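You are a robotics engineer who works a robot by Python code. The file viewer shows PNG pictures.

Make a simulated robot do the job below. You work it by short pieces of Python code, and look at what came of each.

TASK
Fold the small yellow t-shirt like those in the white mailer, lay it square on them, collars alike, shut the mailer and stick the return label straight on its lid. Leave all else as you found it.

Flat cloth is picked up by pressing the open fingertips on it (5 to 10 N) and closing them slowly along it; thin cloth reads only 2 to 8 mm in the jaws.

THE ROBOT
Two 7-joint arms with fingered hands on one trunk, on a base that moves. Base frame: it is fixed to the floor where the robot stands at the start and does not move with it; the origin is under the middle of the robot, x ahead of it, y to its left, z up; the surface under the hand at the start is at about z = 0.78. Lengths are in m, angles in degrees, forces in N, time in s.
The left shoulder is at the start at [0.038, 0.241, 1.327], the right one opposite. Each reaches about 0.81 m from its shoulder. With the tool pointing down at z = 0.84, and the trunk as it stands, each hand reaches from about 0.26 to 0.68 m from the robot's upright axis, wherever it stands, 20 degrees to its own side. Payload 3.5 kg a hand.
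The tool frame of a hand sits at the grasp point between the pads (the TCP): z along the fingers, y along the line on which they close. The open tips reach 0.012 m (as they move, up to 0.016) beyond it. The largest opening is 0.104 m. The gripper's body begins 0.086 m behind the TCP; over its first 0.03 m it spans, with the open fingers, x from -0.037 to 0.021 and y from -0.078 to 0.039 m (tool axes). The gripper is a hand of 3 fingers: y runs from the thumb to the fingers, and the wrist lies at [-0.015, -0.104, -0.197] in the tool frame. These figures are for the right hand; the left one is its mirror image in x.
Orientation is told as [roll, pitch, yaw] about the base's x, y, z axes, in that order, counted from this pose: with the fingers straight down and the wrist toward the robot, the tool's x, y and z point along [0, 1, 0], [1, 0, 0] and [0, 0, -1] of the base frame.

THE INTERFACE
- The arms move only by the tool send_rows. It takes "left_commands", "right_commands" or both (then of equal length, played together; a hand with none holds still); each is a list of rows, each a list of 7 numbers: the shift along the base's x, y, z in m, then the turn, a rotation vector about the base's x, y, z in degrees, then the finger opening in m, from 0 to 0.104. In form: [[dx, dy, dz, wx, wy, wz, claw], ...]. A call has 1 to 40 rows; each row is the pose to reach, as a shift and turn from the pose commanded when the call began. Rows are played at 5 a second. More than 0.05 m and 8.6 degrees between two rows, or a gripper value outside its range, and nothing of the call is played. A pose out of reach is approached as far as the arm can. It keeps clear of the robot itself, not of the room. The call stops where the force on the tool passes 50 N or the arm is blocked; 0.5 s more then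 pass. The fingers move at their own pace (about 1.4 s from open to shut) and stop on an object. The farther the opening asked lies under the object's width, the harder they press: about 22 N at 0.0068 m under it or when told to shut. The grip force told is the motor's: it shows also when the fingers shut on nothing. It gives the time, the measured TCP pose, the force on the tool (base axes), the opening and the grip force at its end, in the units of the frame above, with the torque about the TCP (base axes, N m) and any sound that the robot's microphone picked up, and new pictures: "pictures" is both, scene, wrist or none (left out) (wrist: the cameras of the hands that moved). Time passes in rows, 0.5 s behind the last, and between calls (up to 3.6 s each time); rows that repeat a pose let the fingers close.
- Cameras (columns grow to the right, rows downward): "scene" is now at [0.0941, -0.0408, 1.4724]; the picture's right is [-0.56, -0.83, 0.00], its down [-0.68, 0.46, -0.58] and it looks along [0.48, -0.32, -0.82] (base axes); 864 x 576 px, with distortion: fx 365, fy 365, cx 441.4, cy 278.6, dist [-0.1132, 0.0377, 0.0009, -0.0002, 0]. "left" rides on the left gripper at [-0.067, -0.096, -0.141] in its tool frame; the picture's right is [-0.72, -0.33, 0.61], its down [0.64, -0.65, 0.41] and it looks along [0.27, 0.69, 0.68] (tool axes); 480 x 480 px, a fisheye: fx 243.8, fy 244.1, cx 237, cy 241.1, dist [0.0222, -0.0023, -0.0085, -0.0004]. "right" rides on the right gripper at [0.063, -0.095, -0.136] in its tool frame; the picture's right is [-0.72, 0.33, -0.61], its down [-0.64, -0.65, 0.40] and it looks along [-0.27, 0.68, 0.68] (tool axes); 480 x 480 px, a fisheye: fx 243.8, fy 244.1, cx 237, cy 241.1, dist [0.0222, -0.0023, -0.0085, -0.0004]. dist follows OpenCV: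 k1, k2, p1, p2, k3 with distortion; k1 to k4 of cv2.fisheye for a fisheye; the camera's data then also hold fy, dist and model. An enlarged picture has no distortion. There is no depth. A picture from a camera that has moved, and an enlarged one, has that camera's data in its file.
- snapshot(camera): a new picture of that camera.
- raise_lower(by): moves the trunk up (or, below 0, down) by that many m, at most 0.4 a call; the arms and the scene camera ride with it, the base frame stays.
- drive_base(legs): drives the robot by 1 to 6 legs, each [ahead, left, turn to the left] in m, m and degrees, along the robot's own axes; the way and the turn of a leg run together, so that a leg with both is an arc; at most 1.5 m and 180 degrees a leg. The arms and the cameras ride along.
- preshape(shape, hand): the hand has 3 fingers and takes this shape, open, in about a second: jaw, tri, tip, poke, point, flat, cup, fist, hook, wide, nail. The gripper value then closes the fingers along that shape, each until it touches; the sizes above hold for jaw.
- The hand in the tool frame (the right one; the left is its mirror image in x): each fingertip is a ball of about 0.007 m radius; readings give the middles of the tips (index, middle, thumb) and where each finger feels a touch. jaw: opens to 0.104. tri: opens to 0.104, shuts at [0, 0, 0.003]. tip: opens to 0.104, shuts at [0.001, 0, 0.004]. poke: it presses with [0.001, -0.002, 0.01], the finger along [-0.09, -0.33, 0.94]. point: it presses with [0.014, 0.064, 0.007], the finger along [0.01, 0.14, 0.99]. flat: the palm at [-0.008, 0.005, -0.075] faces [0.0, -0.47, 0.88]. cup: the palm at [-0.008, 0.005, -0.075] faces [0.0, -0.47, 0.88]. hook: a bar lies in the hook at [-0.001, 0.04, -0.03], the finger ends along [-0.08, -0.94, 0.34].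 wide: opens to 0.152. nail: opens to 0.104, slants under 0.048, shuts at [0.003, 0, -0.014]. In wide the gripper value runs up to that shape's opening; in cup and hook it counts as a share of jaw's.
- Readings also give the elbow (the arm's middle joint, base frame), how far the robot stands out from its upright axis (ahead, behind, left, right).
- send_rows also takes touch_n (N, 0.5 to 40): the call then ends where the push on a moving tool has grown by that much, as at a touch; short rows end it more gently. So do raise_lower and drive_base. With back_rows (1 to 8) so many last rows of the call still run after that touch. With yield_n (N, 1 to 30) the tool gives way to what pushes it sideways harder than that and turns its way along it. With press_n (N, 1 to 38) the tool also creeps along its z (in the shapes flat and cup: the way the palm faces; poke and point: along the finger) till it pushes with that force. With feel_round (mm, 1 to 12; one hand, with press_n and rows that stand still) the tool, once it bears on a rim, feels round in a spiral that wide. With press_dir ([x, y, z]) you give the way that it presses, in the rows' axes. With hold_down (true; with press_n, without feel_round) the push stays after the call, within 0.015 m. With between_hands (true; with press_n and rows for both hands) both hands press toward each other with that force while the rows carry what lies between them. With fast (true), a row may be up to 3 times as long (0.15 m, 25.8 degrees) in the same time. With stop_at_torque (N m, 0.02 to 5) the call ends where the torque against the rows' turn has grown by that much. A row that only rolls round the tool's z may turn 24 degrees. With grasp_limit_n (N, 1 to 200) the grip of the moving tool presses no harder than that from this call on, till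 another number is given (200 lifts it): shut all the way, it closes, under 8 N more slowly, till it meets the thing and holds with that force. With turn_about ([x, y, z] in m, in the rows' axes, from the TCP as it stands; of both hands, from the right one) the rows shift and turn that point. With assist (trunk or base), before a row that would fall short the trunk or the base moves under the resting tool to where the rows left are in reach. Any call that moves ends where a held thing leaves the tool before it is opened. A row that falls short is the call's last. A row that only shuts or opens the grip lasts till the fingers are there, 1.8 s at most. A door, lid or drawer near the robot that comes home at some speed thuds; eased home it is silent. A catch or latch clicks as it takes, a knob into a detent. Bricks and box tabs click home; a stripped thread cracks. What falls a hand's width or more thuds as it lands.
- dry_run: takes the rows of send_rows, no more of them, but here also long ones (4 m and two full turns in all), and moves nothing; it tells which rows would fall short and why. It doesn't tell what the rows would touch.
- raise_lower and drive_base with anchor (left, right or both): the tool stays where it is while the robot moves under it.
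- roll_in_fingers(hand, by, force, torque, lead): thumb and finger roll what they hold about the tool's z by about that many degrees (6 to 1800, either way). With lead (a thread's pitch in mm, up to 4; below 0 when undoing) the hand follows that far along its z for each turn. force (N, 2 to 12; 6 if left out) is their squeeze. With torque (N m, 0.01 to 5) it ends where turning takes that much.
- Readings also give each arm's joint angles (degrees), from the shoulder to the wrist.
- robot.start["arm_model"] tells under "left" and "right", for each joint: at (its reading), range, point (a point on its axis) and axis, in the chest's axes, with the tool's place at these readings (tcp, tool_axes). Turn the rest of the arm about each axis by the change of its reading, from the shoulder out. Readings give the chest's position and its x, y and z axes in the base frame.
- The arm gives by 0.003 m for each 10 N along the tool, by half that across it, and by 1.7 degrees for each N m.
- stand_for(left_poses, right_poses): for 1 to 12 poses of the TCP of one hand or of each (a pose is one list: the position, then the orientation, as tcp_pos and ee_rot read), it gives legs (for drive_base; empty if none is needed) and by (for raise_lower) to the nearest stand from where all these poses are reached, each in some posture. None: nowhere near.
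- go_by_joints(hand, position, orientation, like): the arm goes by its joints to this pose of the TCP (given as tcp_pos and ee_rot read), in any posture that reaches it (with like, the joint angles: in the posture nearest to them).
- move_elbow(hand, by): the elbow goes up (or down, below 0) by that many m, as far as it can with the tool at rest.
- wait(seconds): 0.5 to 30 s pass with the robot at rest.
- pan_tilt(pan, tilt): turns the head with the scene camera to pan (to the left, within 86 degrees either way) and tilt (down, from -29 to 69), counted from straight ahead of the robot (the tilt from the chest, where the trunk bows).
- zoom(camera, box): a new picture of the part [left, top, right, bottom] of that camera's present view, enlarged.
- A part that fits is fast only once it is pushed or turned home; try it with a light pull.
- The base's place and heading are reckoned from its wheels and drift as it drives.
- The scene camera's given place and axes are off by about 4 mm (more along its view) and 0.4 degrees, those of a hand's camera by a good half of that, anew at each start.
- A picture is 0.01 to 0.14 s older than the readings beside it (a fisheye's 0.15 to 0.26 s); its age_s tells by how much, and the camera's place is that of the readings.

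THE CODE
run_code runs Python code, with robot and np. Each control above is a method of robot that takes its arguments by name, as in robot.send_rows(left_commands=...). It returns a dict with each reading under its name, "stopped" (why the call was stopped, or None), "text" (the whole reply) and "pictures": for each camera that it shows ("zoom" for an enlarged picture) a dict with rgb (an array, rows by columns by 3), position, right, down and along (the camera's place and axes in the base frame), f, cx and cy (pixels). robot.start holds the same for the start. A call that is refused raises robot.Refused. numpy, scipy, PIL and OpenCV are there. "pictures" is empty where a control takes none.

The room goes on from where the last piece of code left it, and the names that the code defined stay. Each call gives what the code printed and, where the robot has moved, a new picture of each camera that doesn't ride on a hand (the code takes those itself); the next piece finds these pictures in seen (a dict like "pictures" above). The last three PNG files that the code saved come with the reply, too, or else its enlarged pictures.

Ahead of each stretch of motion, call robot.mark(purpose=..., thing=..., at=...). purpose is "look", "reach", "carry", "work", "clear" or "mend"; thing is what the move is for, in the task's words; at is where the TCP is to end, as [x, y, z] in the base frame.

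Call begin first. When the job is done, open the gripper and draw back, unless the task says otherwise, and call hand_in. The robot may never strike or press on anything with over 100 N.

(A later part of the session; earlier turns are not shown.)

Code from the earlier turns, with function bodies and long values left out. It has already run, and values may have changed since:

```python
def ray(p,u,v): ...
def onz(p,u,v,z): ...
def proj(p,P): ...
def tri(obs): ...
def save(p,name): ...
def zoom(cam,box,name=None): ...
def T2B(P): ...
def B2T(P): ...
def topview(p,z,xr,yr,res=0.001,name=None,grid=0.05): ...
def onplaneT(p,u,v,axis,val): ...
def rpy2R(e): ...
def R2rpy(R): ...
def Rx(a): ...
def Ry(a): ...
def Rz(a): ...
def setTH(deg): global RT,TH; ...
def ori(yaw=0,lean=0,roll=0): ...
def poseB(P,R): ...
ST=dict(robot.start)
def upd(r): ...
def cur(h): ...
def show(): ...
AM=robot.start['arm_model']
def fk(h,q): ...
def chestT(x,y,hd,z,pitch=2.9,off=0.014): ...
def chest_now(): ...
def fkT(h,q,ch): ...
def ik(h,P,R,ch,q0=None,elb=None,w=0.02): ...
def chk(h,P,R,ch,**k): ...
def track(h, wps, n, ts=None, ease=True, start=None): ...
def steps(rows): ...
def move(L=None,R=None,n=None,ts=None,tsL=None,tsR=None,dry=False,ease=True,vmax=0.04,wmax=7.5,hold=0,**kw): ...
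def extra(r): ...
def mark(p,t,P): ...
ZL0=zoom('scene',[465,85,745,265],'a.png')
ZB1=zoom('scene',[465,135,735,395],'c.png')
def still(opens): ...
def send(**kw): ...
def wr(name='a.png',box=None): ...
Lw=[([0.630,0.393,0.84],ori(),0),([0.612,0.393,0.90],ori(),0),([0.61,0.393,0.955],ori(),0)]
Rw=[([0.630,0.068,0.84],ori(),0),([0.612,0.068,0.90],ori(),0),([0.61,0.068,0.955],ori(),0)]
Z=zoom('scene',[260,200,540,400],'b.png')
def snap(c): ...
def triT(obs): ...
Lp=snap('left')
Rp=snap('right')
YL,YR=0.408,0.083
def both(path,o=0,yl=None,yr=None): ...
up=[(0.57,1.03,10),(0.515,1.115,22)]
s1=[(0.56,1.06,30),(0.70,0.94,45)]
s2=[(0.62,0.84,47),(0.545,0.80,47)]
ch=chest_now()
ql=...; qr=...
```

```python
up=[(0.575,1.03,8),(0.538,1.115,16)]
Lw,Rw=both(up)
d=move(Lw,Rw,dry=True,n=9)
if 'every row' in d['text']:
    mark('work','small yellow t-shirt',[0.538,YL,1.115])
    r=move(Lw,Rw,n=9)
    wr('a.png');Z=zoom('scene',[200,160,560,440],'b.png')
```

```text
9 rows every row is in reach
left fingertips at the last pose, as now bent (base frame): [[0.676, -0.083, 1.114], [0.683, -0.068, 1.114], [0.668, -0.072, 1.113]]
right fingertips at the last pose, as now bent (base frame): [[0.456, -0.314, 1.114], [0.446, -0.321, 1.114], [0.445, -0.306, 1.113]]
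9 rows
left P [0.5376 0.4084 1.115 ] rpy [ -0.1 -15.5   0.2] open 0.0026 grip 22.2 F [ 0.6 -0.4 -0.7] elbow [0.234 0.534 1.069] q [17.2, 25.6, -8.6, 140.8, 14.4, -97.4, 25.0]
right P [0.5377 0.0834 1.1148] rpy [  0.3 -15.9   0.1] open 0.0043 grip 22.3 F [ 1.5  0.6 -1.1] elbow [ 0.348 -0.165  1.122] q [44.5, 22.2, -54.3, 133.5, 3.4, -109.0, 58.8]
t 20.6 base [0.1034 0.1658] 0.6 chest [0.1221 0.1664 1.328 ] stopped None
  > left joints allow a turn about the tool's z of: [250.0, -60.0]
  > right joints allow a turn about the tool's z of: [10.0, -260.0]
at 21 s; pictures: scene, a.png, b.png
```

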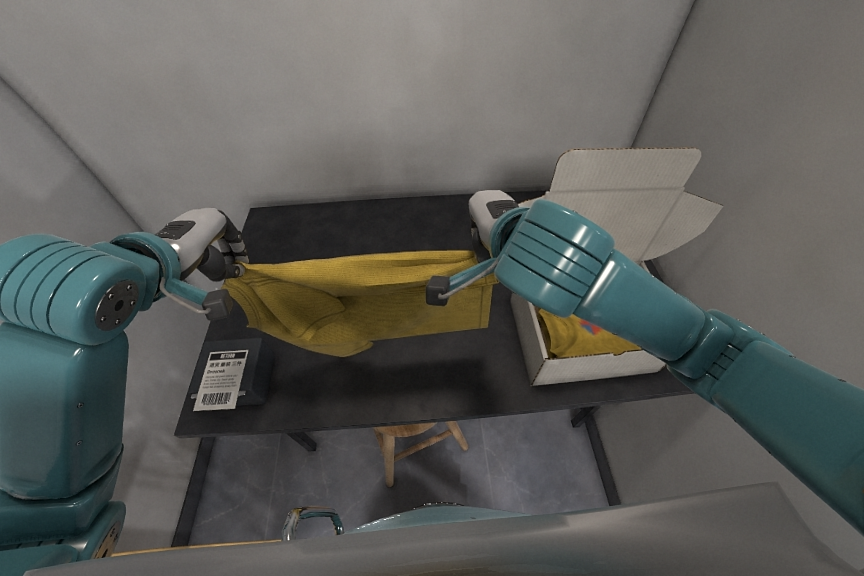

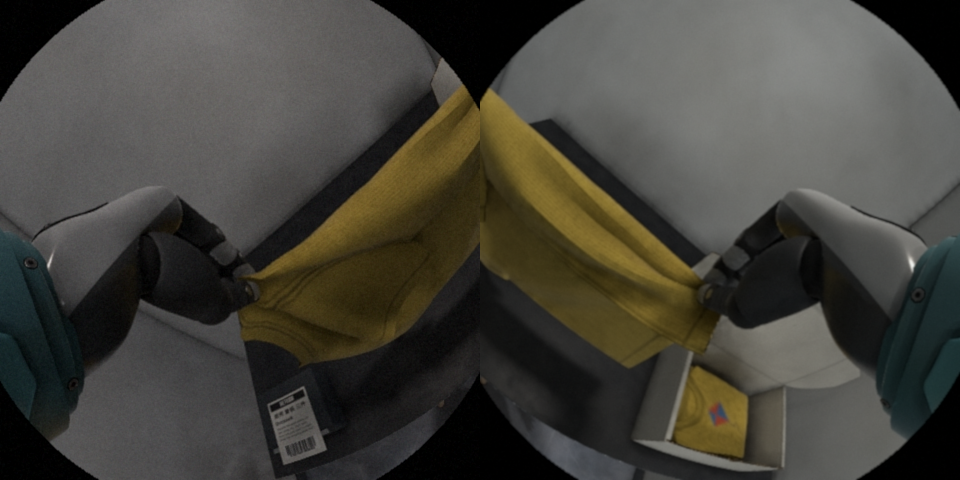

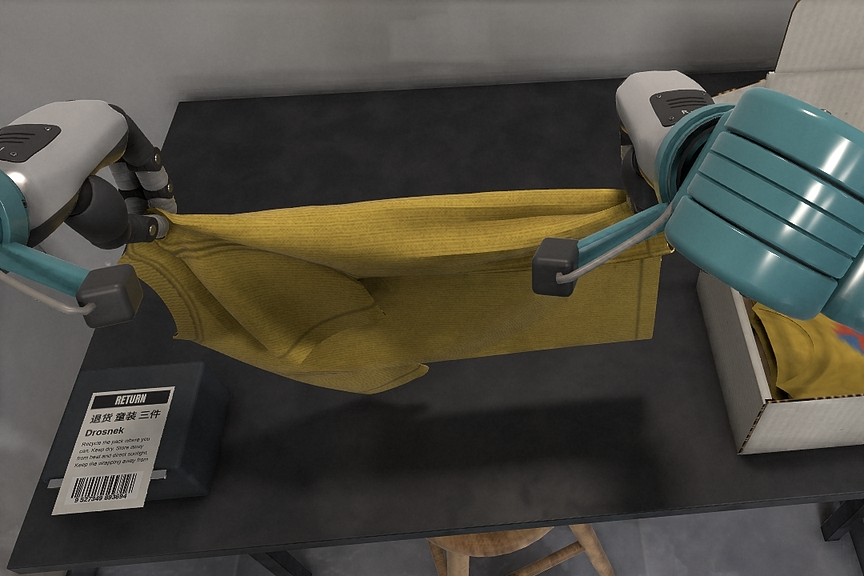

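```python
Lp=snap('left');Rp=snap('right')
print('far hem',triT([(Z,652,338),(Rp,148,366)]))
print('collar tip',triT([(Z,175,337),(Lp,303,366)]))
print('near hem corner',triT([(Z,673,252),(Rp,226,352)]))
print('near tip',triT([(Z,298,364),(Lp,387,342)]))
print('far sl corner',triT([(Z,428,367),(Rp,27,280)]))
print(onplaneT(Z,365,394,1,0.34),onplaneT(Z,365,394,1,0.33),onplaneT(Z,428,367,1,0.27))
Z_=zoom('scene',[290,270,420,370],'a.png')
zoom('left',[330,200,480,380],'b.png');zoom('right',[0,200,240,400],'c.png')
```

```text
far hem (array([0.563 , 0.0423, 0.8686]), array([0.0011, 0.0011]))
collar tip (array([0.5193, 0.4353, 0.9998]), array([0.0025, 0.0025]))
near hem corner (array([0.5062, 0.0595, 1.0862]), array([0.002, 0.002]))
near tip (array([0.5072, 0.352 , 0.9627]), array([0.0002, 0.0002]))
far sl corner (array([0.5609, 0.2669, 0.8459]), array([0.0009, 0.0009]))
[0.5626 0.34   0.7931] [0.5432 0.33   0.8311] [0.5724 0.27   0.8236]
at 22 s; pictures: a.png, b.png, c.png
```

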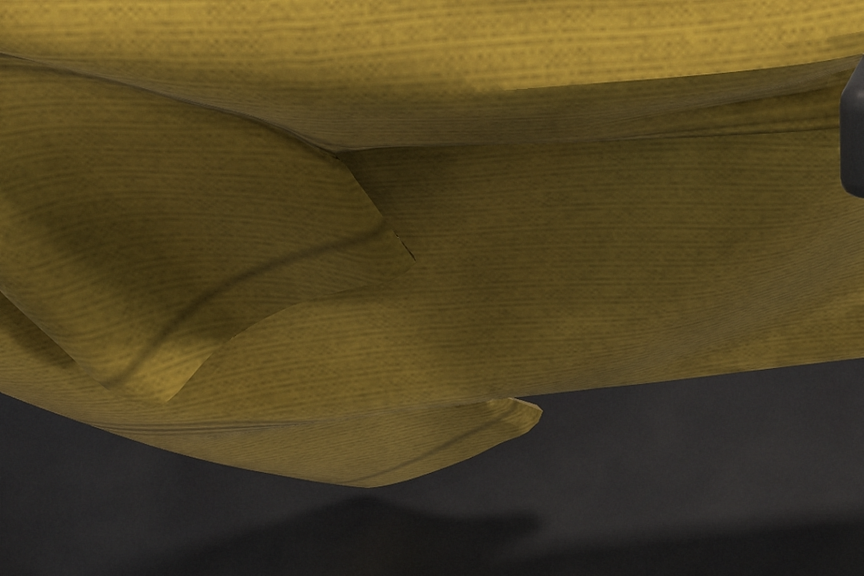

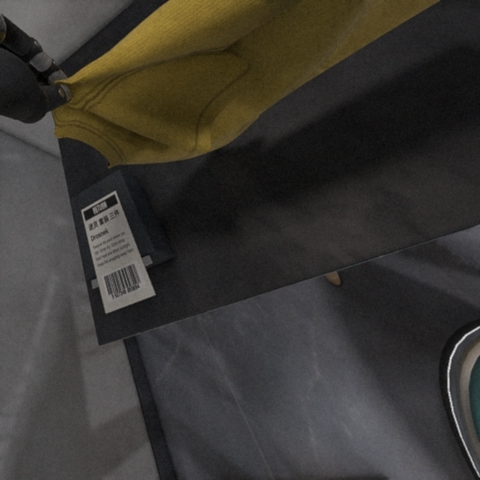

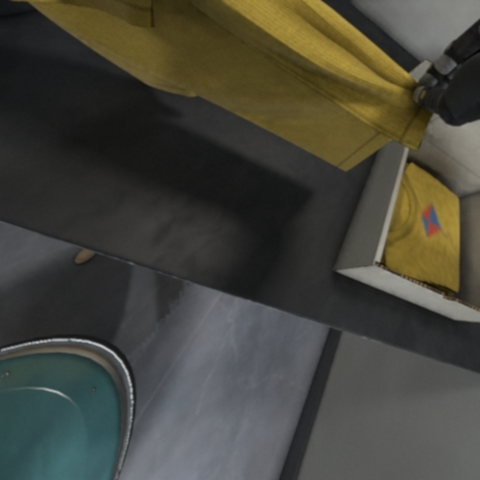

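```python
for n,a,b in [('Ltip top',(47,259),(160,190)),('Ltip bot',(39,340),(154,247)),('lidL',(230,214),(300,138)),('lidR',(670,258),(609,122)),('Rtip top',(812,339),(699,157)),('Rtip bot',(743,421),(653,216)),('frontL',(302,90),(353,47)),('frontR',(712,124),(640,33))]:
    print(n,triT([(ZL0,*a),(ZB1,*b)]),onplaneT(ZB1,*b,0,0.675))
for b in[(175,270),(205,289),(240,299)]: print(onplaneT(ZB1,*b,0,0.675))
print('disp',onplaneT(Z,205,362,2,0.857),onplaneT(Z,205,497,2,0.778),onplaneT(Z,228,388,2,0.778))
print('label',[onplaneT(Z,u,v,2,0.858) for u,v in[(93,392),(174,388),(52,515),(143,508)]])
```

```text
Ltip top (array([0.6814, 0.0559, 1.0468]), array([0.0008, 0.0008])) [0.675  0.0576 1.0518]
Ltip bot (array([0.6808, 0.0557, 0.9787]), array([0.0011, 0.0011])) [0.675  0.0574 0.9835]
lidL (array([ 0.684 , -0.054 ,  1.0915]), array([0.0002, 0.0002])) [ 0.675  -0.0499  1.0985]
lidR (array([ 0.6869, -0.3152,  1.0887]), array([0.0001, 0.0001])) [ 0.675  -0.3033  1.0984]
Rtip top (array([ 0.6929, -0.4302,  1.0386]), array([0.0005, 0.0005])) [ 0.675  -0.4081  1.0555]
Rtip bot (array([ 0.692 , -0.4316,  0.9675]), array([0.0001, 0.0001])) [ 0.675  -0.4107  0.9856]
frontL (array([ 0.6858, -0.0752,  1.1704]), array([0.0003, 0.0003])) [ 0.675  -0.0698  1.177 ]
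frontR (array([ 0.6842, -0.2898,  1.1717]), array([0.0001, 0.0001])) [ 0.675  -0.281   1.1776]
[0.675  0.035  0.9504]
[0.675  0.0026 0.9199]
[ 0.675  -0.0351  0.901 ]
disp [0.5771 0.483  0.857 ] [0.472  0.4901 0.778 ] [0.5894 0.4922 0.778 ]
label [array([0.5523, 0.5815, 0.858 ]), array([0.5504, 0.5056, 0.858 ]), array([0.4372, 0.5789, 0.858 ]), array([0.437 , 0.5032, 0.858 ])]
at 22 s; pictures: none, as the robot has not moved
```

```python
YL,YR=0.420,0.095
Lw=[([0.575,0.414,1.09],ori(0,24),0),([0.625,YL,1.037],ori(0,34),0),([0.675,YL,1.0],ori(0,42),0),([0.715,YL,0.952],ori(0,46),0)]
Rw=[([p[0],p[1]-0.325,p[2]],R,o) for p,R,o in Lw]
d=move(Lw,Rw,dry=True,n=14)
if 'every row' in d['text']:
    mark('work','small yellow t-shirt',[0.715,YL,0.952])
    r=move(Lw,Rw,n=14)
    wr('a.png');Z=zoom('scene',[260,190,520,400],'b.png')
```

```text
14 rows every row is in reach
left fingertips at the last pose, as now bent (base frame): [[0.812, -0.196, 0.956], [0.82, -0.181, 0.954], [0.806, -0.186, 0.949]]
right fingertips at the last pose, as now bent (base frame): [[0.592, -0.427, 0.956], [0.582, -0.433, 0.955], [0.583, -0.421, 0.948]]
14 rows
left P [0.7159 0.4194 0.9515] rpy [ -0.1 -46.2  -0.1] open 0.0026 grip 21.5 F [ 1.7 -0.  -0.4] elbow [0.223 0.449 1.038] q [13.5, 8.3, -5.7, 80.7, -16.2, -8.2, 25.6]
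right P [0.715  0.095  0.9515] rpy [ -0.4 -46.    0.4] open 0.0043 grip 22.0 F [ 3.1  1.5 -0.6] elbow [ 0.328 -0.126  1.092] q [38.9, 15.3, -68.6, 73.6, -50.4, -53.4, 99.3]
t 25.6 base [0.1034 0.1657] 0.6 chest [0.1222 0.1664 1.3279] stopped None
  > left joints allow a turn about the tool's z of: [310.0, -10.0]
  > right joints allow a turn about the tool's z of: [130.0, -330.0]
at 26 s; pictures: scene, a.png, b.png
```

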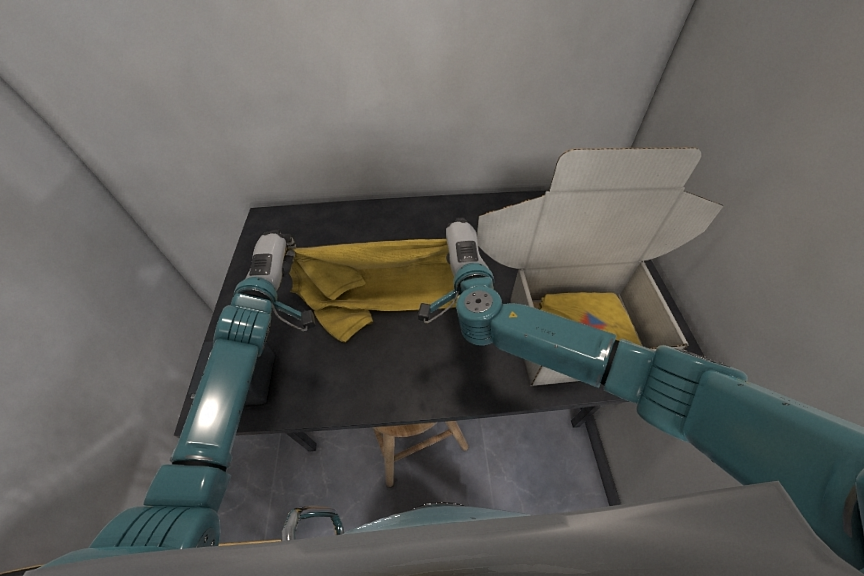

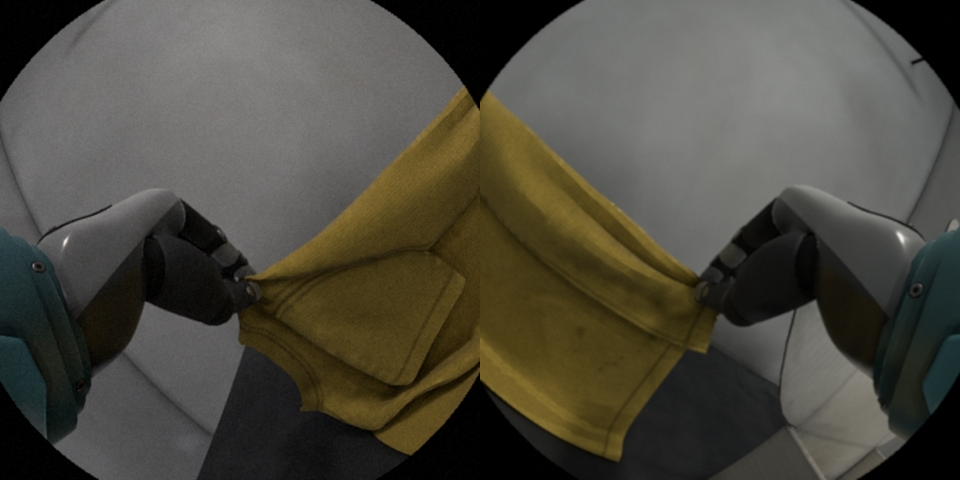

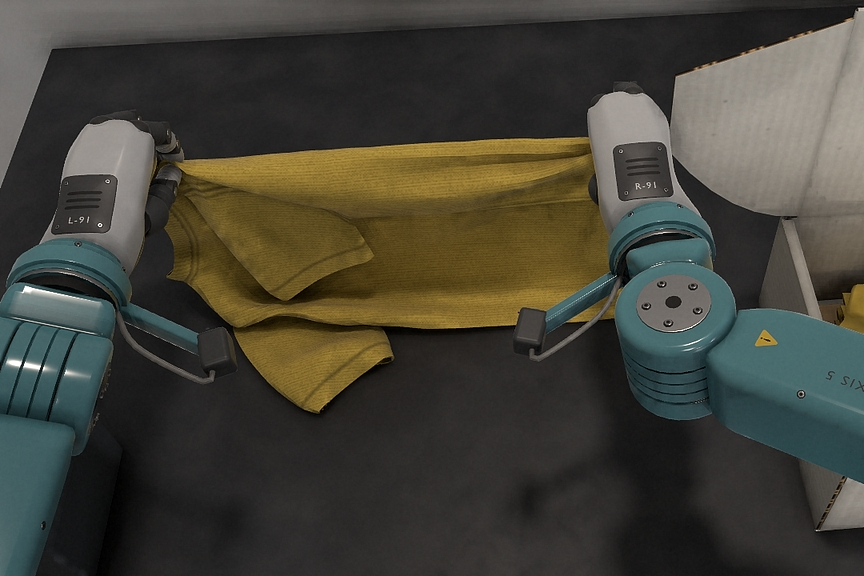

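```python
Lp=snap('left');Rp=snap('right')
print('far hem corner',onplaneT(Rp,139,461,2,0.781),'edge',[onplaneT(Z,u,v,2,0.781) for u,v in[(500,327),(420,329),(385,327)]])
print('far sleeve tip',onplaneT(Z,318,413,2,0.781),onplaneT(Z,393,360,2,0.781))
print('near tip',triT([(Z,284,300),(Lp,402,386)]),'corner',triT([(Z,373,259),(Lp,465,279)]))
print('collar far tip',triT([(Z,168,277),(Lp,301,411)]))
print('pleat',triT([(Z,235,326),(Lp,374,431)]))
print('near hem corner',onplaneT(Rp,226,352,1,0.071))
Z_=zoom('scene',[280,240,400,350],'a.png')
zoom('left',[280,300,480,480],'b.png')
topview(Z,0.781,(0.52,0.9),(0.0,0.52),0.0006,'c.png')
```

```text
far hem corner [0.6758 0.06   0.781 ] edge [array([0.6694, 0.1881, 0.781 ]), array([0.6728, 0.2562, 0.781 ]), array([0.6773, 0.2861, 0.781 ])]
far sleeve tip [0.599  0.3364 0.781 ] [0.6438 0.2781 0.781 ]
near tip (array([0.6993, 0.3698, 0.8028]), array([0.0022, 0.0022])) corner (array([0.6957, 0.2856, 0.8547]), array([0.0011, 0.0011]))
collar far tip (array([0.7029, 0.4533, 0.8381]), array([0.0011, 0.0011]))
pleat (array([0.6668, 0.4025, 0.813 ]), array([0.0001, 0.0001]))
near hem corner [0.6977 0.071  0.9156]
at 27 s; pictures: a.png, b.png, c.png
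```

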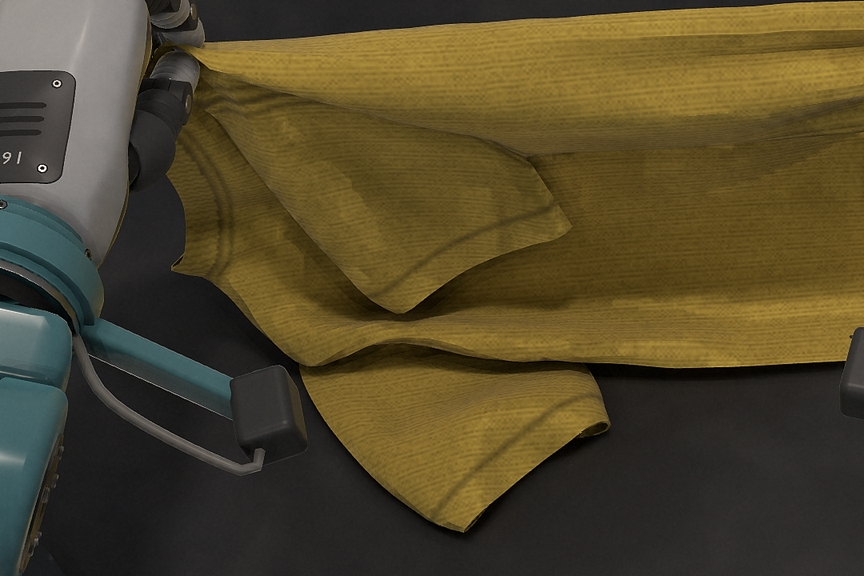

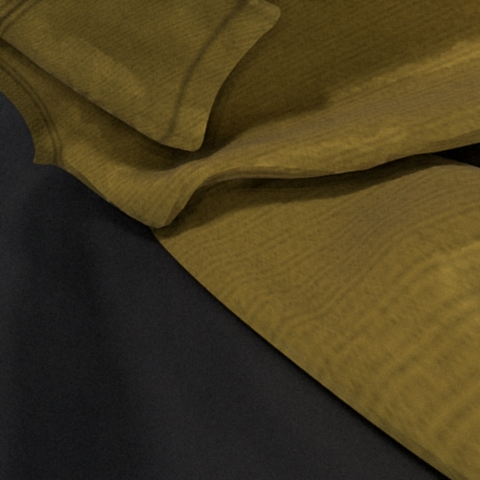

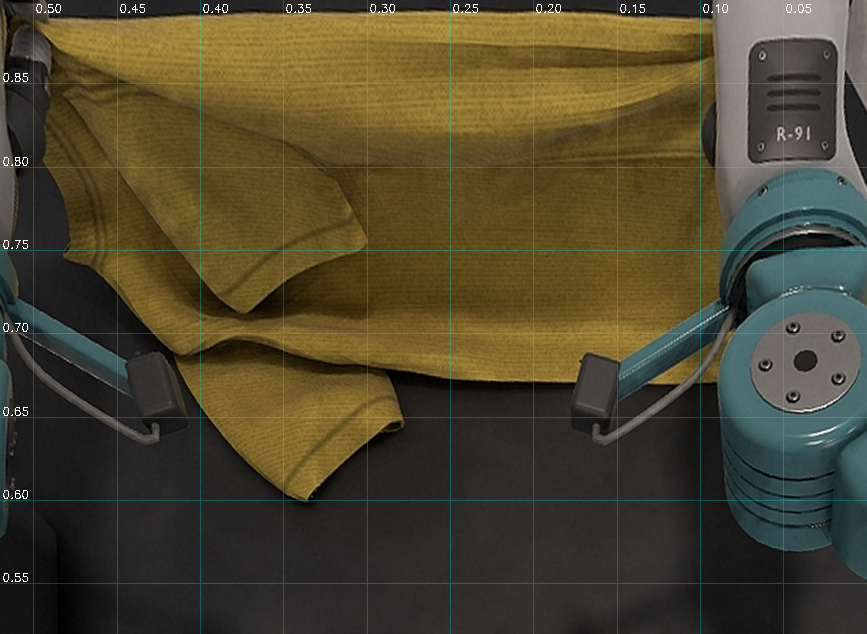

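```python
path=[(0.69,0.925,48),(0.658,0.868,50),(0.628,0.819,50),(0.602,0.806,50),(0.584,0.802,50)]
Lw,Rw=both(path)
d=move(Lw,Rw,dry=True,n=16)
if 'every row' in d['text']:
    mark('work','small yellow t-shirt',[0.584,YL,0.802])
    r=move(Lw,Rw,n=16)
    wr('a.png');Z=zoom('scene',[260,210,520,410],'b.png')
    topview(Z,0.785,(0.48,0.85),(0.0,0.52),0.0006,'c.png')
```

```text
16 rows every row is in reach
left fingertips at the last pose, as now bent (base frame): [[0.717, -0.105, 0.807], [0.724, -0.09, 0.805], [0.711, -0.095, 0.799]]
right fingertips at the last pose, as now bent (base frame): [[0.497, -0.337, 0.807], [0.486, -0.343, 0.806], [0.488, -0.331, 0.799]]
16 rows
left P [0.5832 0.4202 0.8024] rpy [  0.1 -50.1   0. ] open 0.0026 grip 22.1 F [ 2.9  0.4 -0.5] elbow [0.15  0.4   1.025] q [-0.7, -2.1, 9.6, 60.9, -19.3, 31.3, 14.6]
right P [0.5841 0.095  0.8025] rpy [  0.3 -50.1  -0.5] open 0.0043 grip 22.0 F [3.  2.  0.7] elbow [ 0.257 -0.085  1.046] q [23.8, 7.6, -80.5, 50.3, -78.2, -66.1, 132.9]
t 30.3 base [0.1034 0.1658] 0.6 chest [0.1221 0.1661 1.3283] stopped None
  > left joints allow a turn about the tool's z of: [290.0, 0.0]
  > right joints allow a turn about the tool's z of: [40.0, -130.0]
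at 30 s; pictures: scene, a.png, b.png, c.png
```

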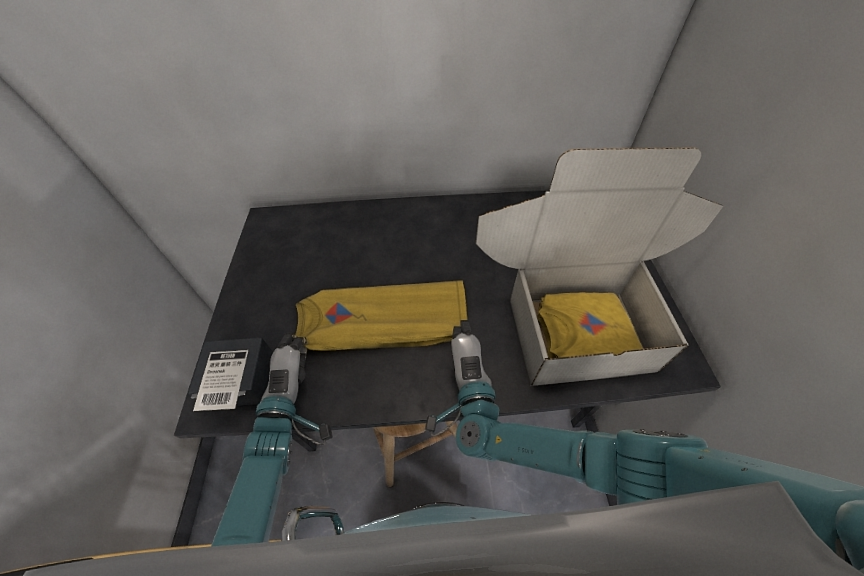

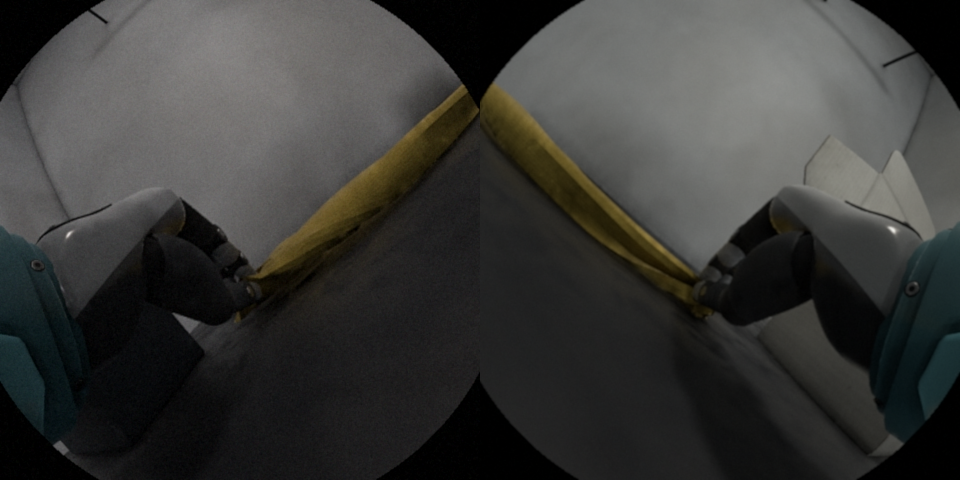

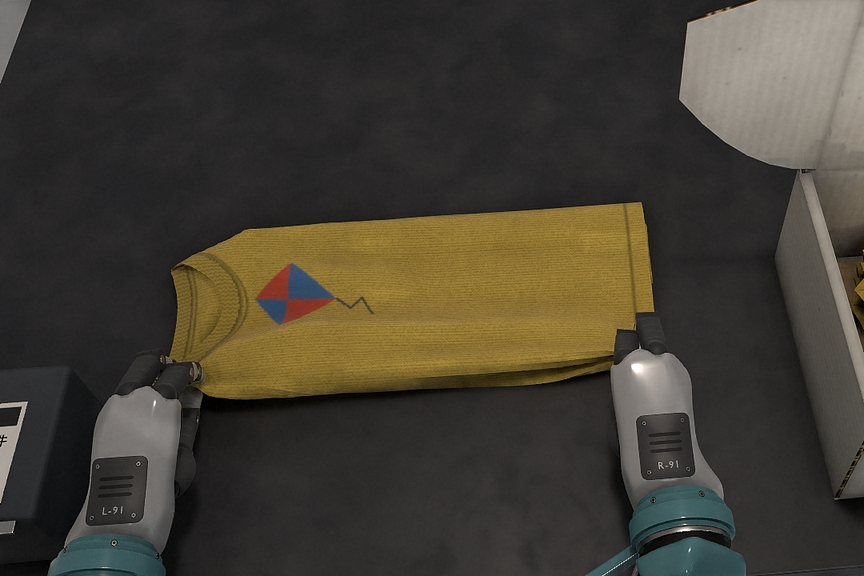

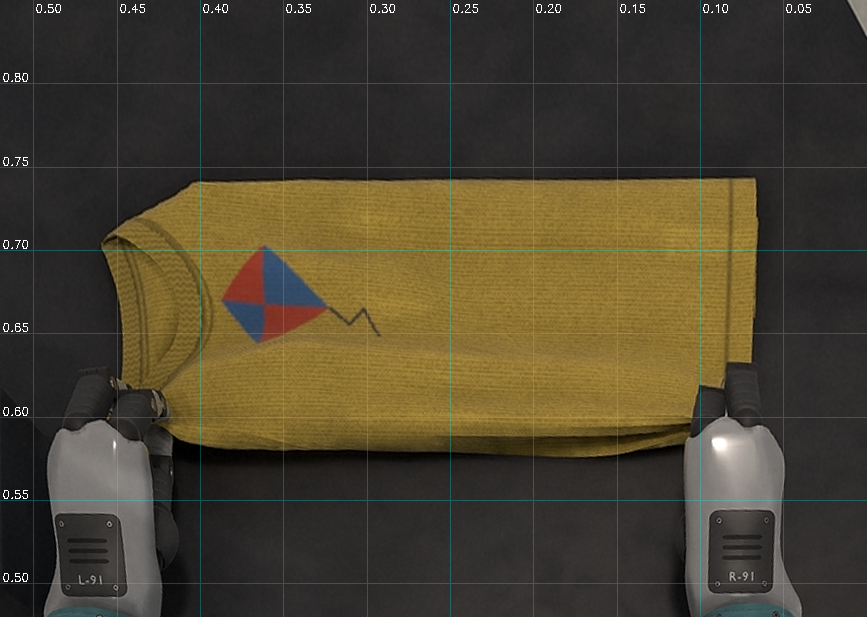

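```python
wr('a.png',[130,220,270,360]);wr('b.png',[20,100,240,320])
ZB2=zoom('scene',[505,255,695,395],'c.png')
```

```text
at 30 s; pictures: a.png, b.png, c.png
```

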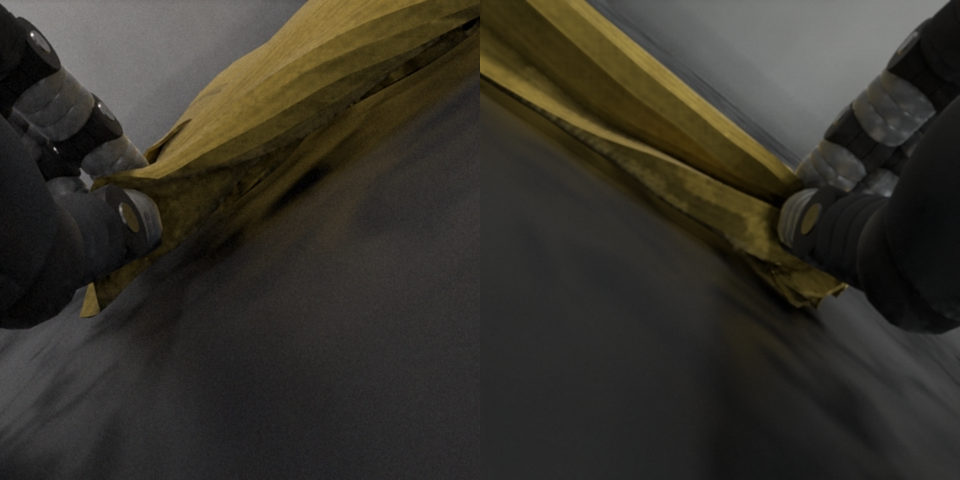

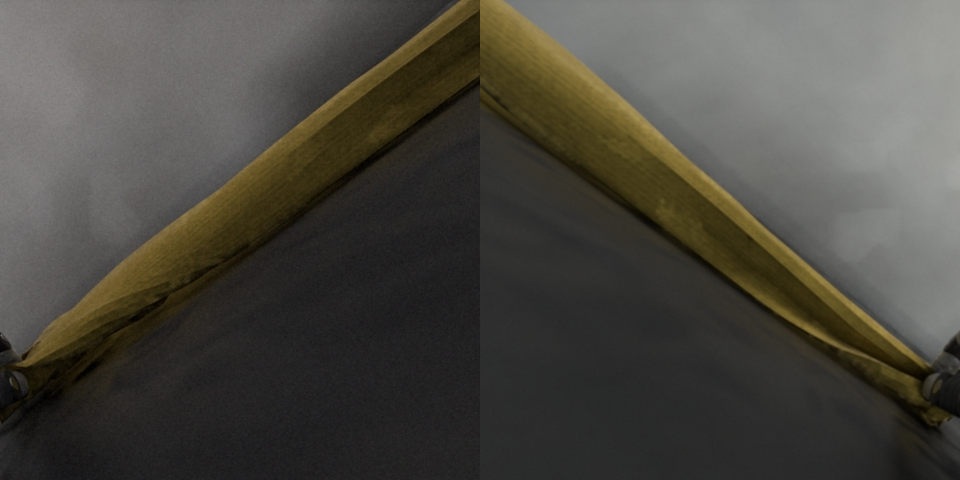

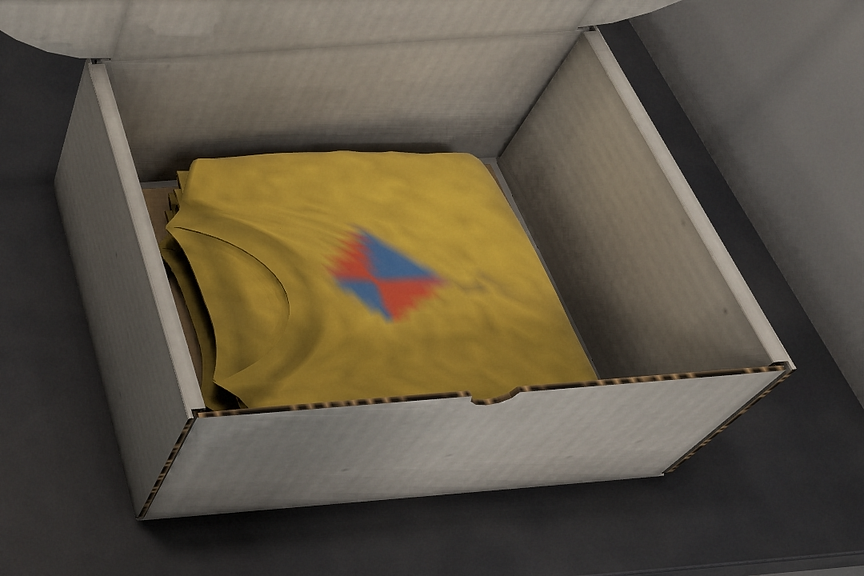

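```python
def swivel_scan(h,P,R,ch):
    # analytic elbow circle; returns feasible (elbow, q) list
    out=[]
    sh=ch[0]+ch[1]@np.array(AM[h]['point'][1])
    wr_=P+R@np.array([0.015 if h=='left' else -0.015,-0.1045,-0.1973])
    d=np.linalg.norm(wr_-sh)
    return sh,wr_,d
def reach(h,P,R,st):
    sh,w,d=swivel_scan(h,np.array(P),R,chestT(*st));return d
pickL=([0.705,0.275,0.795],ori(-80));pickR=([0.615,0.275,0.795],ori(80))
plL=([0.624,-0.26,0.835],ori(-75));plR=([0.534,-0.26,0.835],ori(80))
topL=([0.624,-0.10,1.125],ori(-75));topR=([0.534,-0.10,1.125],ori(80))
res=[]
for x in(0.10,0.14,0.18,0.21):
  for y in np.arange(-0.06,0.2,0.02):
    for hd in range(-40,21,5):
      for z in(1.2,1.25,1.328):
        st=(x,y,hd,z)
        ds=[reach('left',*pickL,st),reach('right',*pickR,st),reach('left',*plL,st),reach('right',*plR,st),reach('left',*topL,st),reach('right',*topR,st)]
        res.append((max(ds),st,np.round(ds,2)))
res.sort(key=lambda r:r[0])
for z in(1.2,1.25,1.328):
    for r_ in [r for r in res if r[1][3]==z][:3]: print(np.round(r_[0],3),np.round(r_[1],2),r_[2])
ch=chest_now()
print([reach('left',*pickL,(0.103,0.166,0.6,1.328)),reach('right',*pickR,(0.103,0.166,0.6,1.328))])
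print(ST['stands out'])
```

```text
0.578 [ 0.21  0.04 -5.    1.2 ] [0.49 0.58 0.58 0.39 0.46 0.33]
0.579 [  0.21   0.06 -10.     1.2 ] [0.47 0.58 0.58 0.41 0.45 0.35]
0.579 [0.21 0.02 0.   1.2 ] [0.52 0.57 0.58 0.36 0.46 0.31]
0.596 [0.21 0.02 0.   1.25] [0.54 0.59 0.6  0.39 0.45 0.3 ]
0.596 [ 0.21  0.04 -5.    1.25] [0.52 0.6  0.59 0.41 0.45 0.32]
0.597 [0.21 0.   5.   1.25] [0.56 0.59 0.6  0.37 0.46 0.28]
0.63 [0.21 0.   5.   1.33] [0.6  0.63 0.63 0.42 0.46 0.27]
0.631 [ 0.21 -0.02 10.    1.33] [0.62 0.63 0.63 0.4  0.46 0.25]
0.632 [0.21 0.02 0.   1.33] [0.58 0.63 0.63 0.44 0.45 0.29]
[np.float64(0.6590850145707797), np.float64(0.627913406058018)]
[0.5, 0.24, 0.31, 0.32]
at 30 s; pictures: none, as the robot has not moved
```

```python
def scan(h,P,R,st,psis=range(-30,121,15),verbose=True):
    ch=chestT(*st) if len(st)==4 else st
    P=np.array(P,float)
    sh,w,d=swivel_scan(h,P,R,ch)
    if d>0.578: print(h,P,'too far',round(d,3));return []
    a=(0.303**2-0.28**2+d*d)/(2*d);r=np.sqrt(0.303**2-a*a);n=(w-sh)/d
    dn=np.array([0,0,-1.]);dn=dn-n*(dn@n);dn/=np.linalg.norm(dn)
    out=np.cross(n,dn)*(1 if h=='left' else -1)
    ok=[]
    for psi in psis:
        E=sh+a*n+r*(np.cos(np.radians(psi))*dn+np.sin(np.radians(psi))*out)
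        best=None
        for q0 in([30,20,-20,90,0,-60,0],[30,20,-20,90,60,-60,-60],[30,20,-20,90,-60,-60,90],[30,20,-20,90,0,40,0]):
            q,e,an,pts=ik(h,P,R,ch,q0=np.array(q0,float),elb=E,w=0.15)
            if e<0.003 and an<1.5 and np.linalg.norm(pts[3]-E)<0.035: best=(psi,pts[3],q);break
        if best: ok.append(best)
    if verbose:
        print(h,P,'d %.2f'%d,'wrist',np.round(w,2),'psi',[o[0] for o in ok])
        if ok:
            o=min(ok,key=lambda o:abs(o[0]-20));print('     psi',o[0],'elbow',np.round(o[1],2),'q',np.round(o[2]))
    return ok
def o2(yaw,tilt=0,lean=0): return Ry(-tilt)@ori(yaw,lean)
stA=(0.18,0.12,0,1.24);stB=(0.185,-0.01,-25,1.32)
scan('left',[0.705,0.275,0.795],o2(-85),stA);scan('right',[0.615,0.275,0.795],o2(85),stA)
for st in(stA,(0.18,0.12,0,1.32)):
    scan('left',[0.66,0.2,1.125],o2(-80,20),st);scan('right',[0.57,0.2,1.125],o2(80,20),st)
scan('left',[0.624,-0.10,1.125],o2(-80,20),stB);scan('right',[0.534,-0.10,1.125],o2(80,20),stB)
scan('left',[0.624,-0.26,0.835],o2(-80,10),stB);scan('right',[0.534,-0.26,0.835],o2(80,5,-10),stB)
```

```text
left [0.705 0.275 0.795] d 0.56 wrist [0.71 0.38 0.99] psi [-30, -15, 0, 15, 30, 45, 60, 75, 90, 105, 120]
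     psi 15 elbow [0.43 0.39 1.03] q [ 45.   7. -12.  47.  50. -82. -85.]
right [0.615 0.275 0.795] d 0.56 wrist [0.62 0.17 0.99] psi [-15, 0, 15, 30, 45, 60, 75, 90, 105, 120]
     psi 15 elbow [ 0.41 -0.01  1.04] q [ 42. -18. -41.  45.  42. -61. -52.]
left [0.66  0.2   1.125] d 0.39 wrist [0.59 0.31 1.31] psi [15, 30, 45, 60, 75, 90, 105, 120]
     psi 15 elbow [0.46 0.38 1.07] q [  54.    5.  -15.  109.   50. -110.  -38.]
right [0.57  0.2   1.125] d 0.36 wrist [0.5  0.09 1.31] psi [15, 30, 45, 60, 75, 90, 105, 120]
     psi 15 elbow [ 0.44 -0.03  1.06] q [  51.  -15.  -34.  114.   31. -112.  -22.]
left [0.66  0.2   1.125] d 0.38 wrist [0.59 0.31 1.31] psi [0, 15, 30, 45, 60, 75, 90, 105, 120]
     psi 15 elbow [0.42 0.39 1.1 ] q [  41.    7.  -16.  110.   45. -102.  -45.]
right [0.57  0.2   1.125] d 0.36 wrist [0.5  0.09 1.31] psi [0, 15, 30, 45, 60, 75, 90, 105, 120]
     psi 15 elbow [ 0.4  -0.05  1.09] q [  38.  -10.  -39.  116.   26. -102.  -27.]
left [ 0.624 -0.1    1.125] d 0.30 wrist [0.55 0.01 1.31] psi [0, 15, 30, 45, 60, 75, 90, 105, 120]
     psi 15 elbow [0.49 0.14 1.07] q [  33.    6.  -19.  129.   25. -108.  -23.]
right [ 0.534 -0.1    1.125] d 0.35 wrist [ 0.46 -0.21  1.31] psi [0, 15, 30, 45, 60, 75, 90, 105, 120]
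     psi 15 elbow [ 0.31 -0.28  1.09] q [  38.   -6.  -34.  117.   48. -105.  -44.]
left [ 0.624 -0.26   0.835] d 0.53 wrist [ 0.59 -0.15  1.03] psi [-30, -15, 0, 15, 30, 45, 60, 75, 90, 105, 120]
     psi 15 elbow [0.44 0.08 1.07] q [ 31.  -6. -37.  62.  19. -49. -26.]
right [ 0.534 -0.26   0.835] d 0.50 wrist [ 0.52 -0.33  1.05] psi [-30, -15, 0, 15, 30, 45, 60, 75, 90, 105, 120]
     psi 15 elbow [ 0.24 -0.31  1.05] q [ 26.   4. -24.  75.  40. -87. -84.]
at 30 s; pictures: none, as the robot has not moved
```

```python
def rel(y,yaw):
    return [([0.582,y,0.805],ori(0,50),0.014),([0.576,y,0.810],ori(0,50),0.028),([0.548,y,0.822],ori(0,48),0.032),([0.535,y,0.87],ori(0,25),0.034),([0.535,y,0.94],ori(yaw,0),0.034)]
Lw=rel(YL,0);Rw=rel(YR,25)
ts=[0.14,0.28,0.44,0.70,1.0]
d=move(Lw,Rw,dry=True,n=18,ts=ts,ease=False)
if 'every row' in d['text']:
    mark('clear','small yellow t-shirt',[0.535,YL,0.94])
    r=move(Lw,Rw,n=18,ts=ts,ease=False)
    Z=zoom('scene',[270,240,500,390],'b.png')
    topview(Z,0.787,(0.48,0.85),(0.0,0.52),0.0006,'c.png');wr('a.png')
```

```text
18 rows every row is in reach
left fingertips at the last pose, as now bent (base frame): [[0.682, -0.072, 0.936], [0.689, -0.057, 0.938], [0.674, -0.061, 0.939]]
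right fingertips at the last pose, as now bent (base frame): [[0.463, -0.3, 0.936], [0.456, -0.31, 0.938], [0.45, -0.297, 0.939]]
18 rows
left P [0.5345 0.4198 0.9407] rpy [ 0.1 -0.2 -0. ] open 0.0337 grip 0.0 F [ 0.2  0.1 -0.2] elbow [0.179 0.523 1.05 ] q [5.4, 23.8, -11.7, 118.3, 12.5, -78.8, 20.7]
right P [0.5349 0.0948 0.9407] rpy [-0.3 -0.3 25.1] open 0.034 grip 0.0 F [-0.4  0.  -0.3] elbow [ 0.322 -0.213  1.125] q [41.6, 32.7, -66.7, 111.8, 21.9, -69.7, 46.2]
t 34.4 base [0.1034 0.1658] 0.6 chest [0.1217 0.1662 1.328 ] stopped None
  > left joints allow a turn about the tool's z of: [220.0, -80.0]
  > right joints allow a turn about the tool's z of: [70.0, -200.0]
at 34 s; pictures: scene, b.png, c.png, a.png
```

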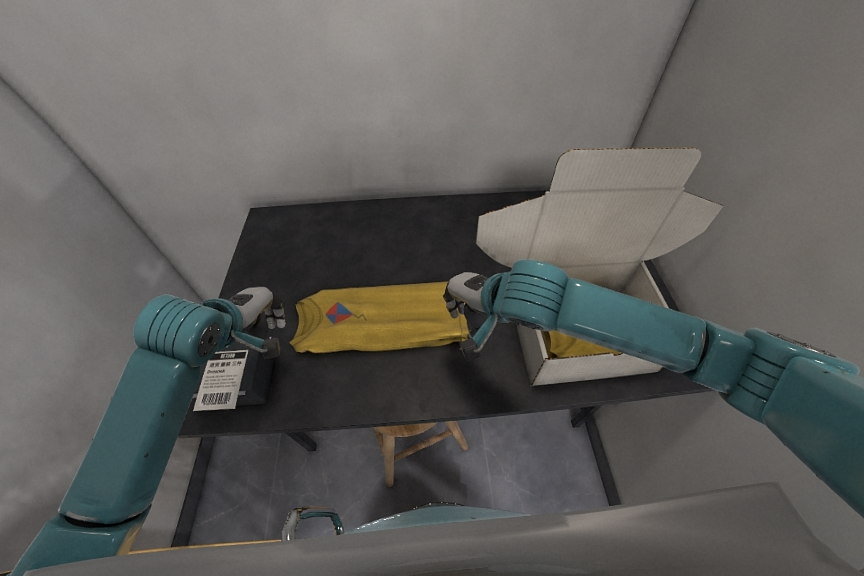

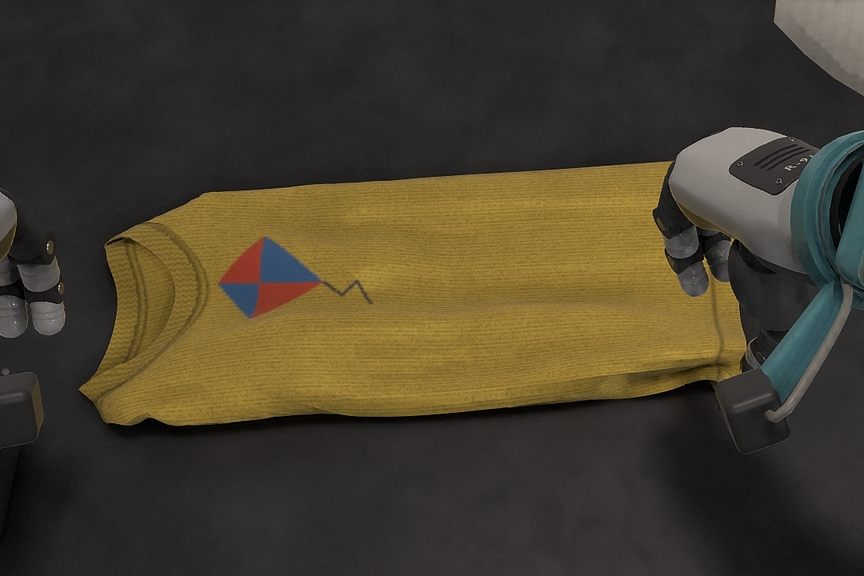

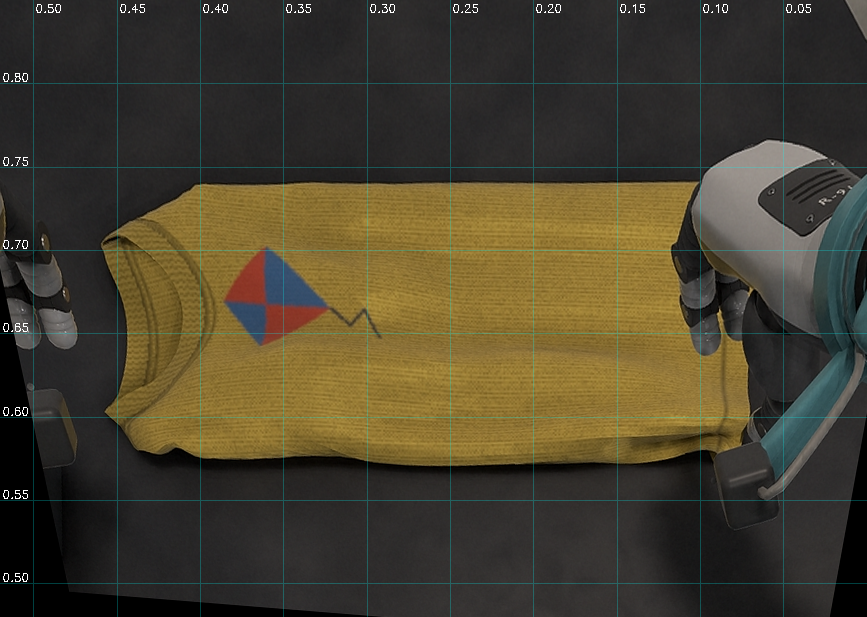

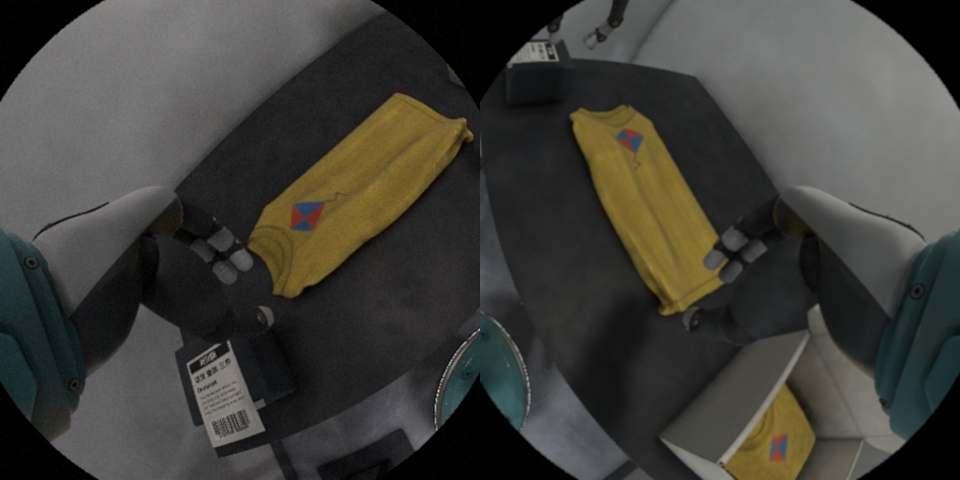

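```python
a=zoom('right',[150,260,240,340],'a.png');b=zoom('left',[390,80,480,170],'b.png')
Lp=snap('left');Rp=snap('right')
print('kite',triT([(Z,260,283),(Lp,307,216),(Rp,149,140)]))
print('tail',triT([(Z,371,303),(Lp,346,196)]))
print('hem',onplaneT(Rp,184,315,2,0.782),onplaneT(Lp,397,94,2,0.785))
```

```text
kite (array([0.6582, 0.3519, 0.8041]), array([0.0037, 0.0032, 0.002 ]))
tail (array([0.6413, 0.29  , 0.8017]), array([0.0024, 0.0024]))
hem [0.576  0.0801 0.782 ] [0.7456 0.0592 0.785 ]
at 34 s; pictures: a.png, b.png
```

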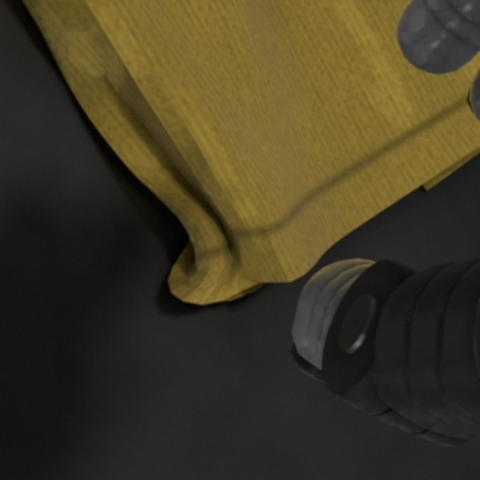

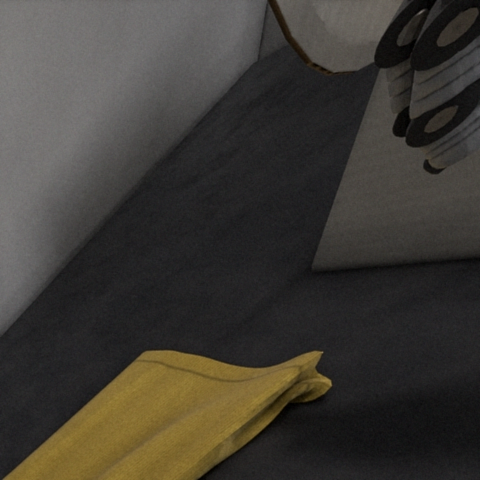

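```python
Lw=[([0.59,0.37,0.945],o2(-45),0.034),([0.613,0.275,0.94],o2(-88),0.034)]
Rw=[([0.522,0.19,0.945],o2(60),0.034),([0.519,0.268,0.94],o2(88),0.034)]
d=move(Lw,Rw,dry=True)
if 'every row' in d['text']:
    mark('reach','small yellow t-shirt',[0.613,0.275,0.94])
    r=move(Lw,Rw)
```

```text
15 rows every row is in reach
left fingertips at the last pose, as now bent (base frame): [[0.614, -0.236, 0.935], [0.627, -0.247, 0.935], [0.651, -0.203, 0.936]]
right fingertips at the last pose, as now bent (base frame): [[0.574, -0.141, 0.935], [0.586, -0.153, 0.935], [0.544, -0.18, 0.936]]
15 rows
left P [0.6131 0.2754 0.9396] rpy [  0.    0.3 -87.8] open 0.0337 grip 0.1 F [-1.3 -0.8  5.2] elbow [0.361 0.473 1.13 ] q [46.6, 15.4, -35.5, 64.8, 67.4, -80.7, -65.9]
right P [0.5192 0.2679 0.9394] rpy [ 0.3  0.1 87.7] open 0.034 grip 0.1 F [-2.4 -0.7 -0.6] elbow [ 0.4   -0.082  1.164] q [59.3, 7.2, -78.7, 76.1, 72.0, -53.7, -26.5]
t 37.9 base [0.1034 0.1658] 0.6 chest [0.1219 0.1662 1.3281] stopped None
  > left joints allow a turn about the tool's z of: [30.0, -80.0]
  > right joints allow a turn about the tool's z of: [110.0, -50.0]
at 38 s; pictures: scene
```

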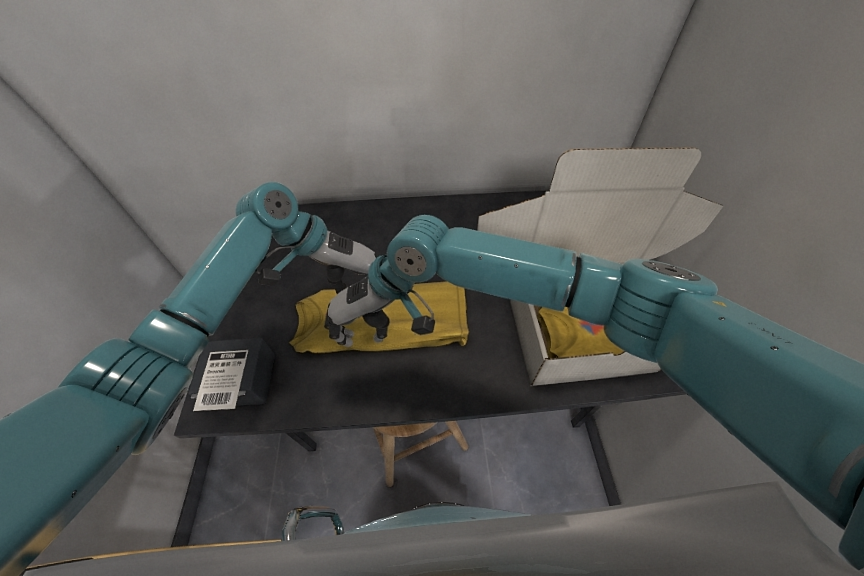

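```python
mark('reach','small yellow t-shirt',[0.701,0.271,0.87])
r=upd(robot.drive_base(legs=[[0.088,0,0]]));show();extra(r)
r=upd(robot.raise_lower(by=-0.07));show();extra(r);print(ST['chest axes'],ST['stands out'])
Z=zoom('scene',[230,240,560,460],'b.png')
topview(Z,0.795,(0.48,0.85),(0.0,0.52),0.0006,'c.png');wr('a.png')
```

```text
left P [0.6993 0.2762 0.94  ] rpy [  0.1   0.3 -87.8] open 0.0337 grip 0.1 F [-1.5 -1.7  5. ] elbow [0.447 0.473 1.13 ] q [46.6, 15.4, -35.4, 64.8, 67.4, -80.7, -65.9]
right P [0.605  0.2687 0.9395] rpy [ 0.3  0.  87.7] open 0.034 grip 0.0 F [-1.9 -1.4 -0.3] elbow [ 0.486 -0.081  1.164] q [59.2, 7.3, -78.8, 76.1, 72.0, -53.7, -26.4]
t 39.5 base [0.1935 0.1644] 0.8 chest [0.2078 0.1668 1.3282] stopped None
left P [0.7    0.2761 0.8702] rpy [  0.1   0.3 -87.7] open 0.0337 grip 0.1 F [-1.5 -1.5  5.2] elbow [0.449 0.477 1.048] q [45.6, 15.9, -33.1, 70.3, 65.3, -82.5, -63.8]
right P [0.6057 0.2684 0.8697] rpy [ 0.4  0.  87.7] open 0.034 grip 0.2 F [-1.5 -2.1  0.3] elbow [ 0.47  -0.073  1.053] q [50.6, 5.2, -64.5, 80.1, 59.9, -64.3, -28.7]
t 41.0 base [0.1937 0.1644] 0.8 chest [0.2225 0.1669 1.258 ] stopped None
[[0.7295, -0.6781, -0.0892], [0.6808, 0.7325, 0.0], [0.0653, -0.0607, 0.996]] [0.57, 0.24, 0.38, 0.31]
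at 41 s; pictures: scene, b.png, c.png, a.png
```

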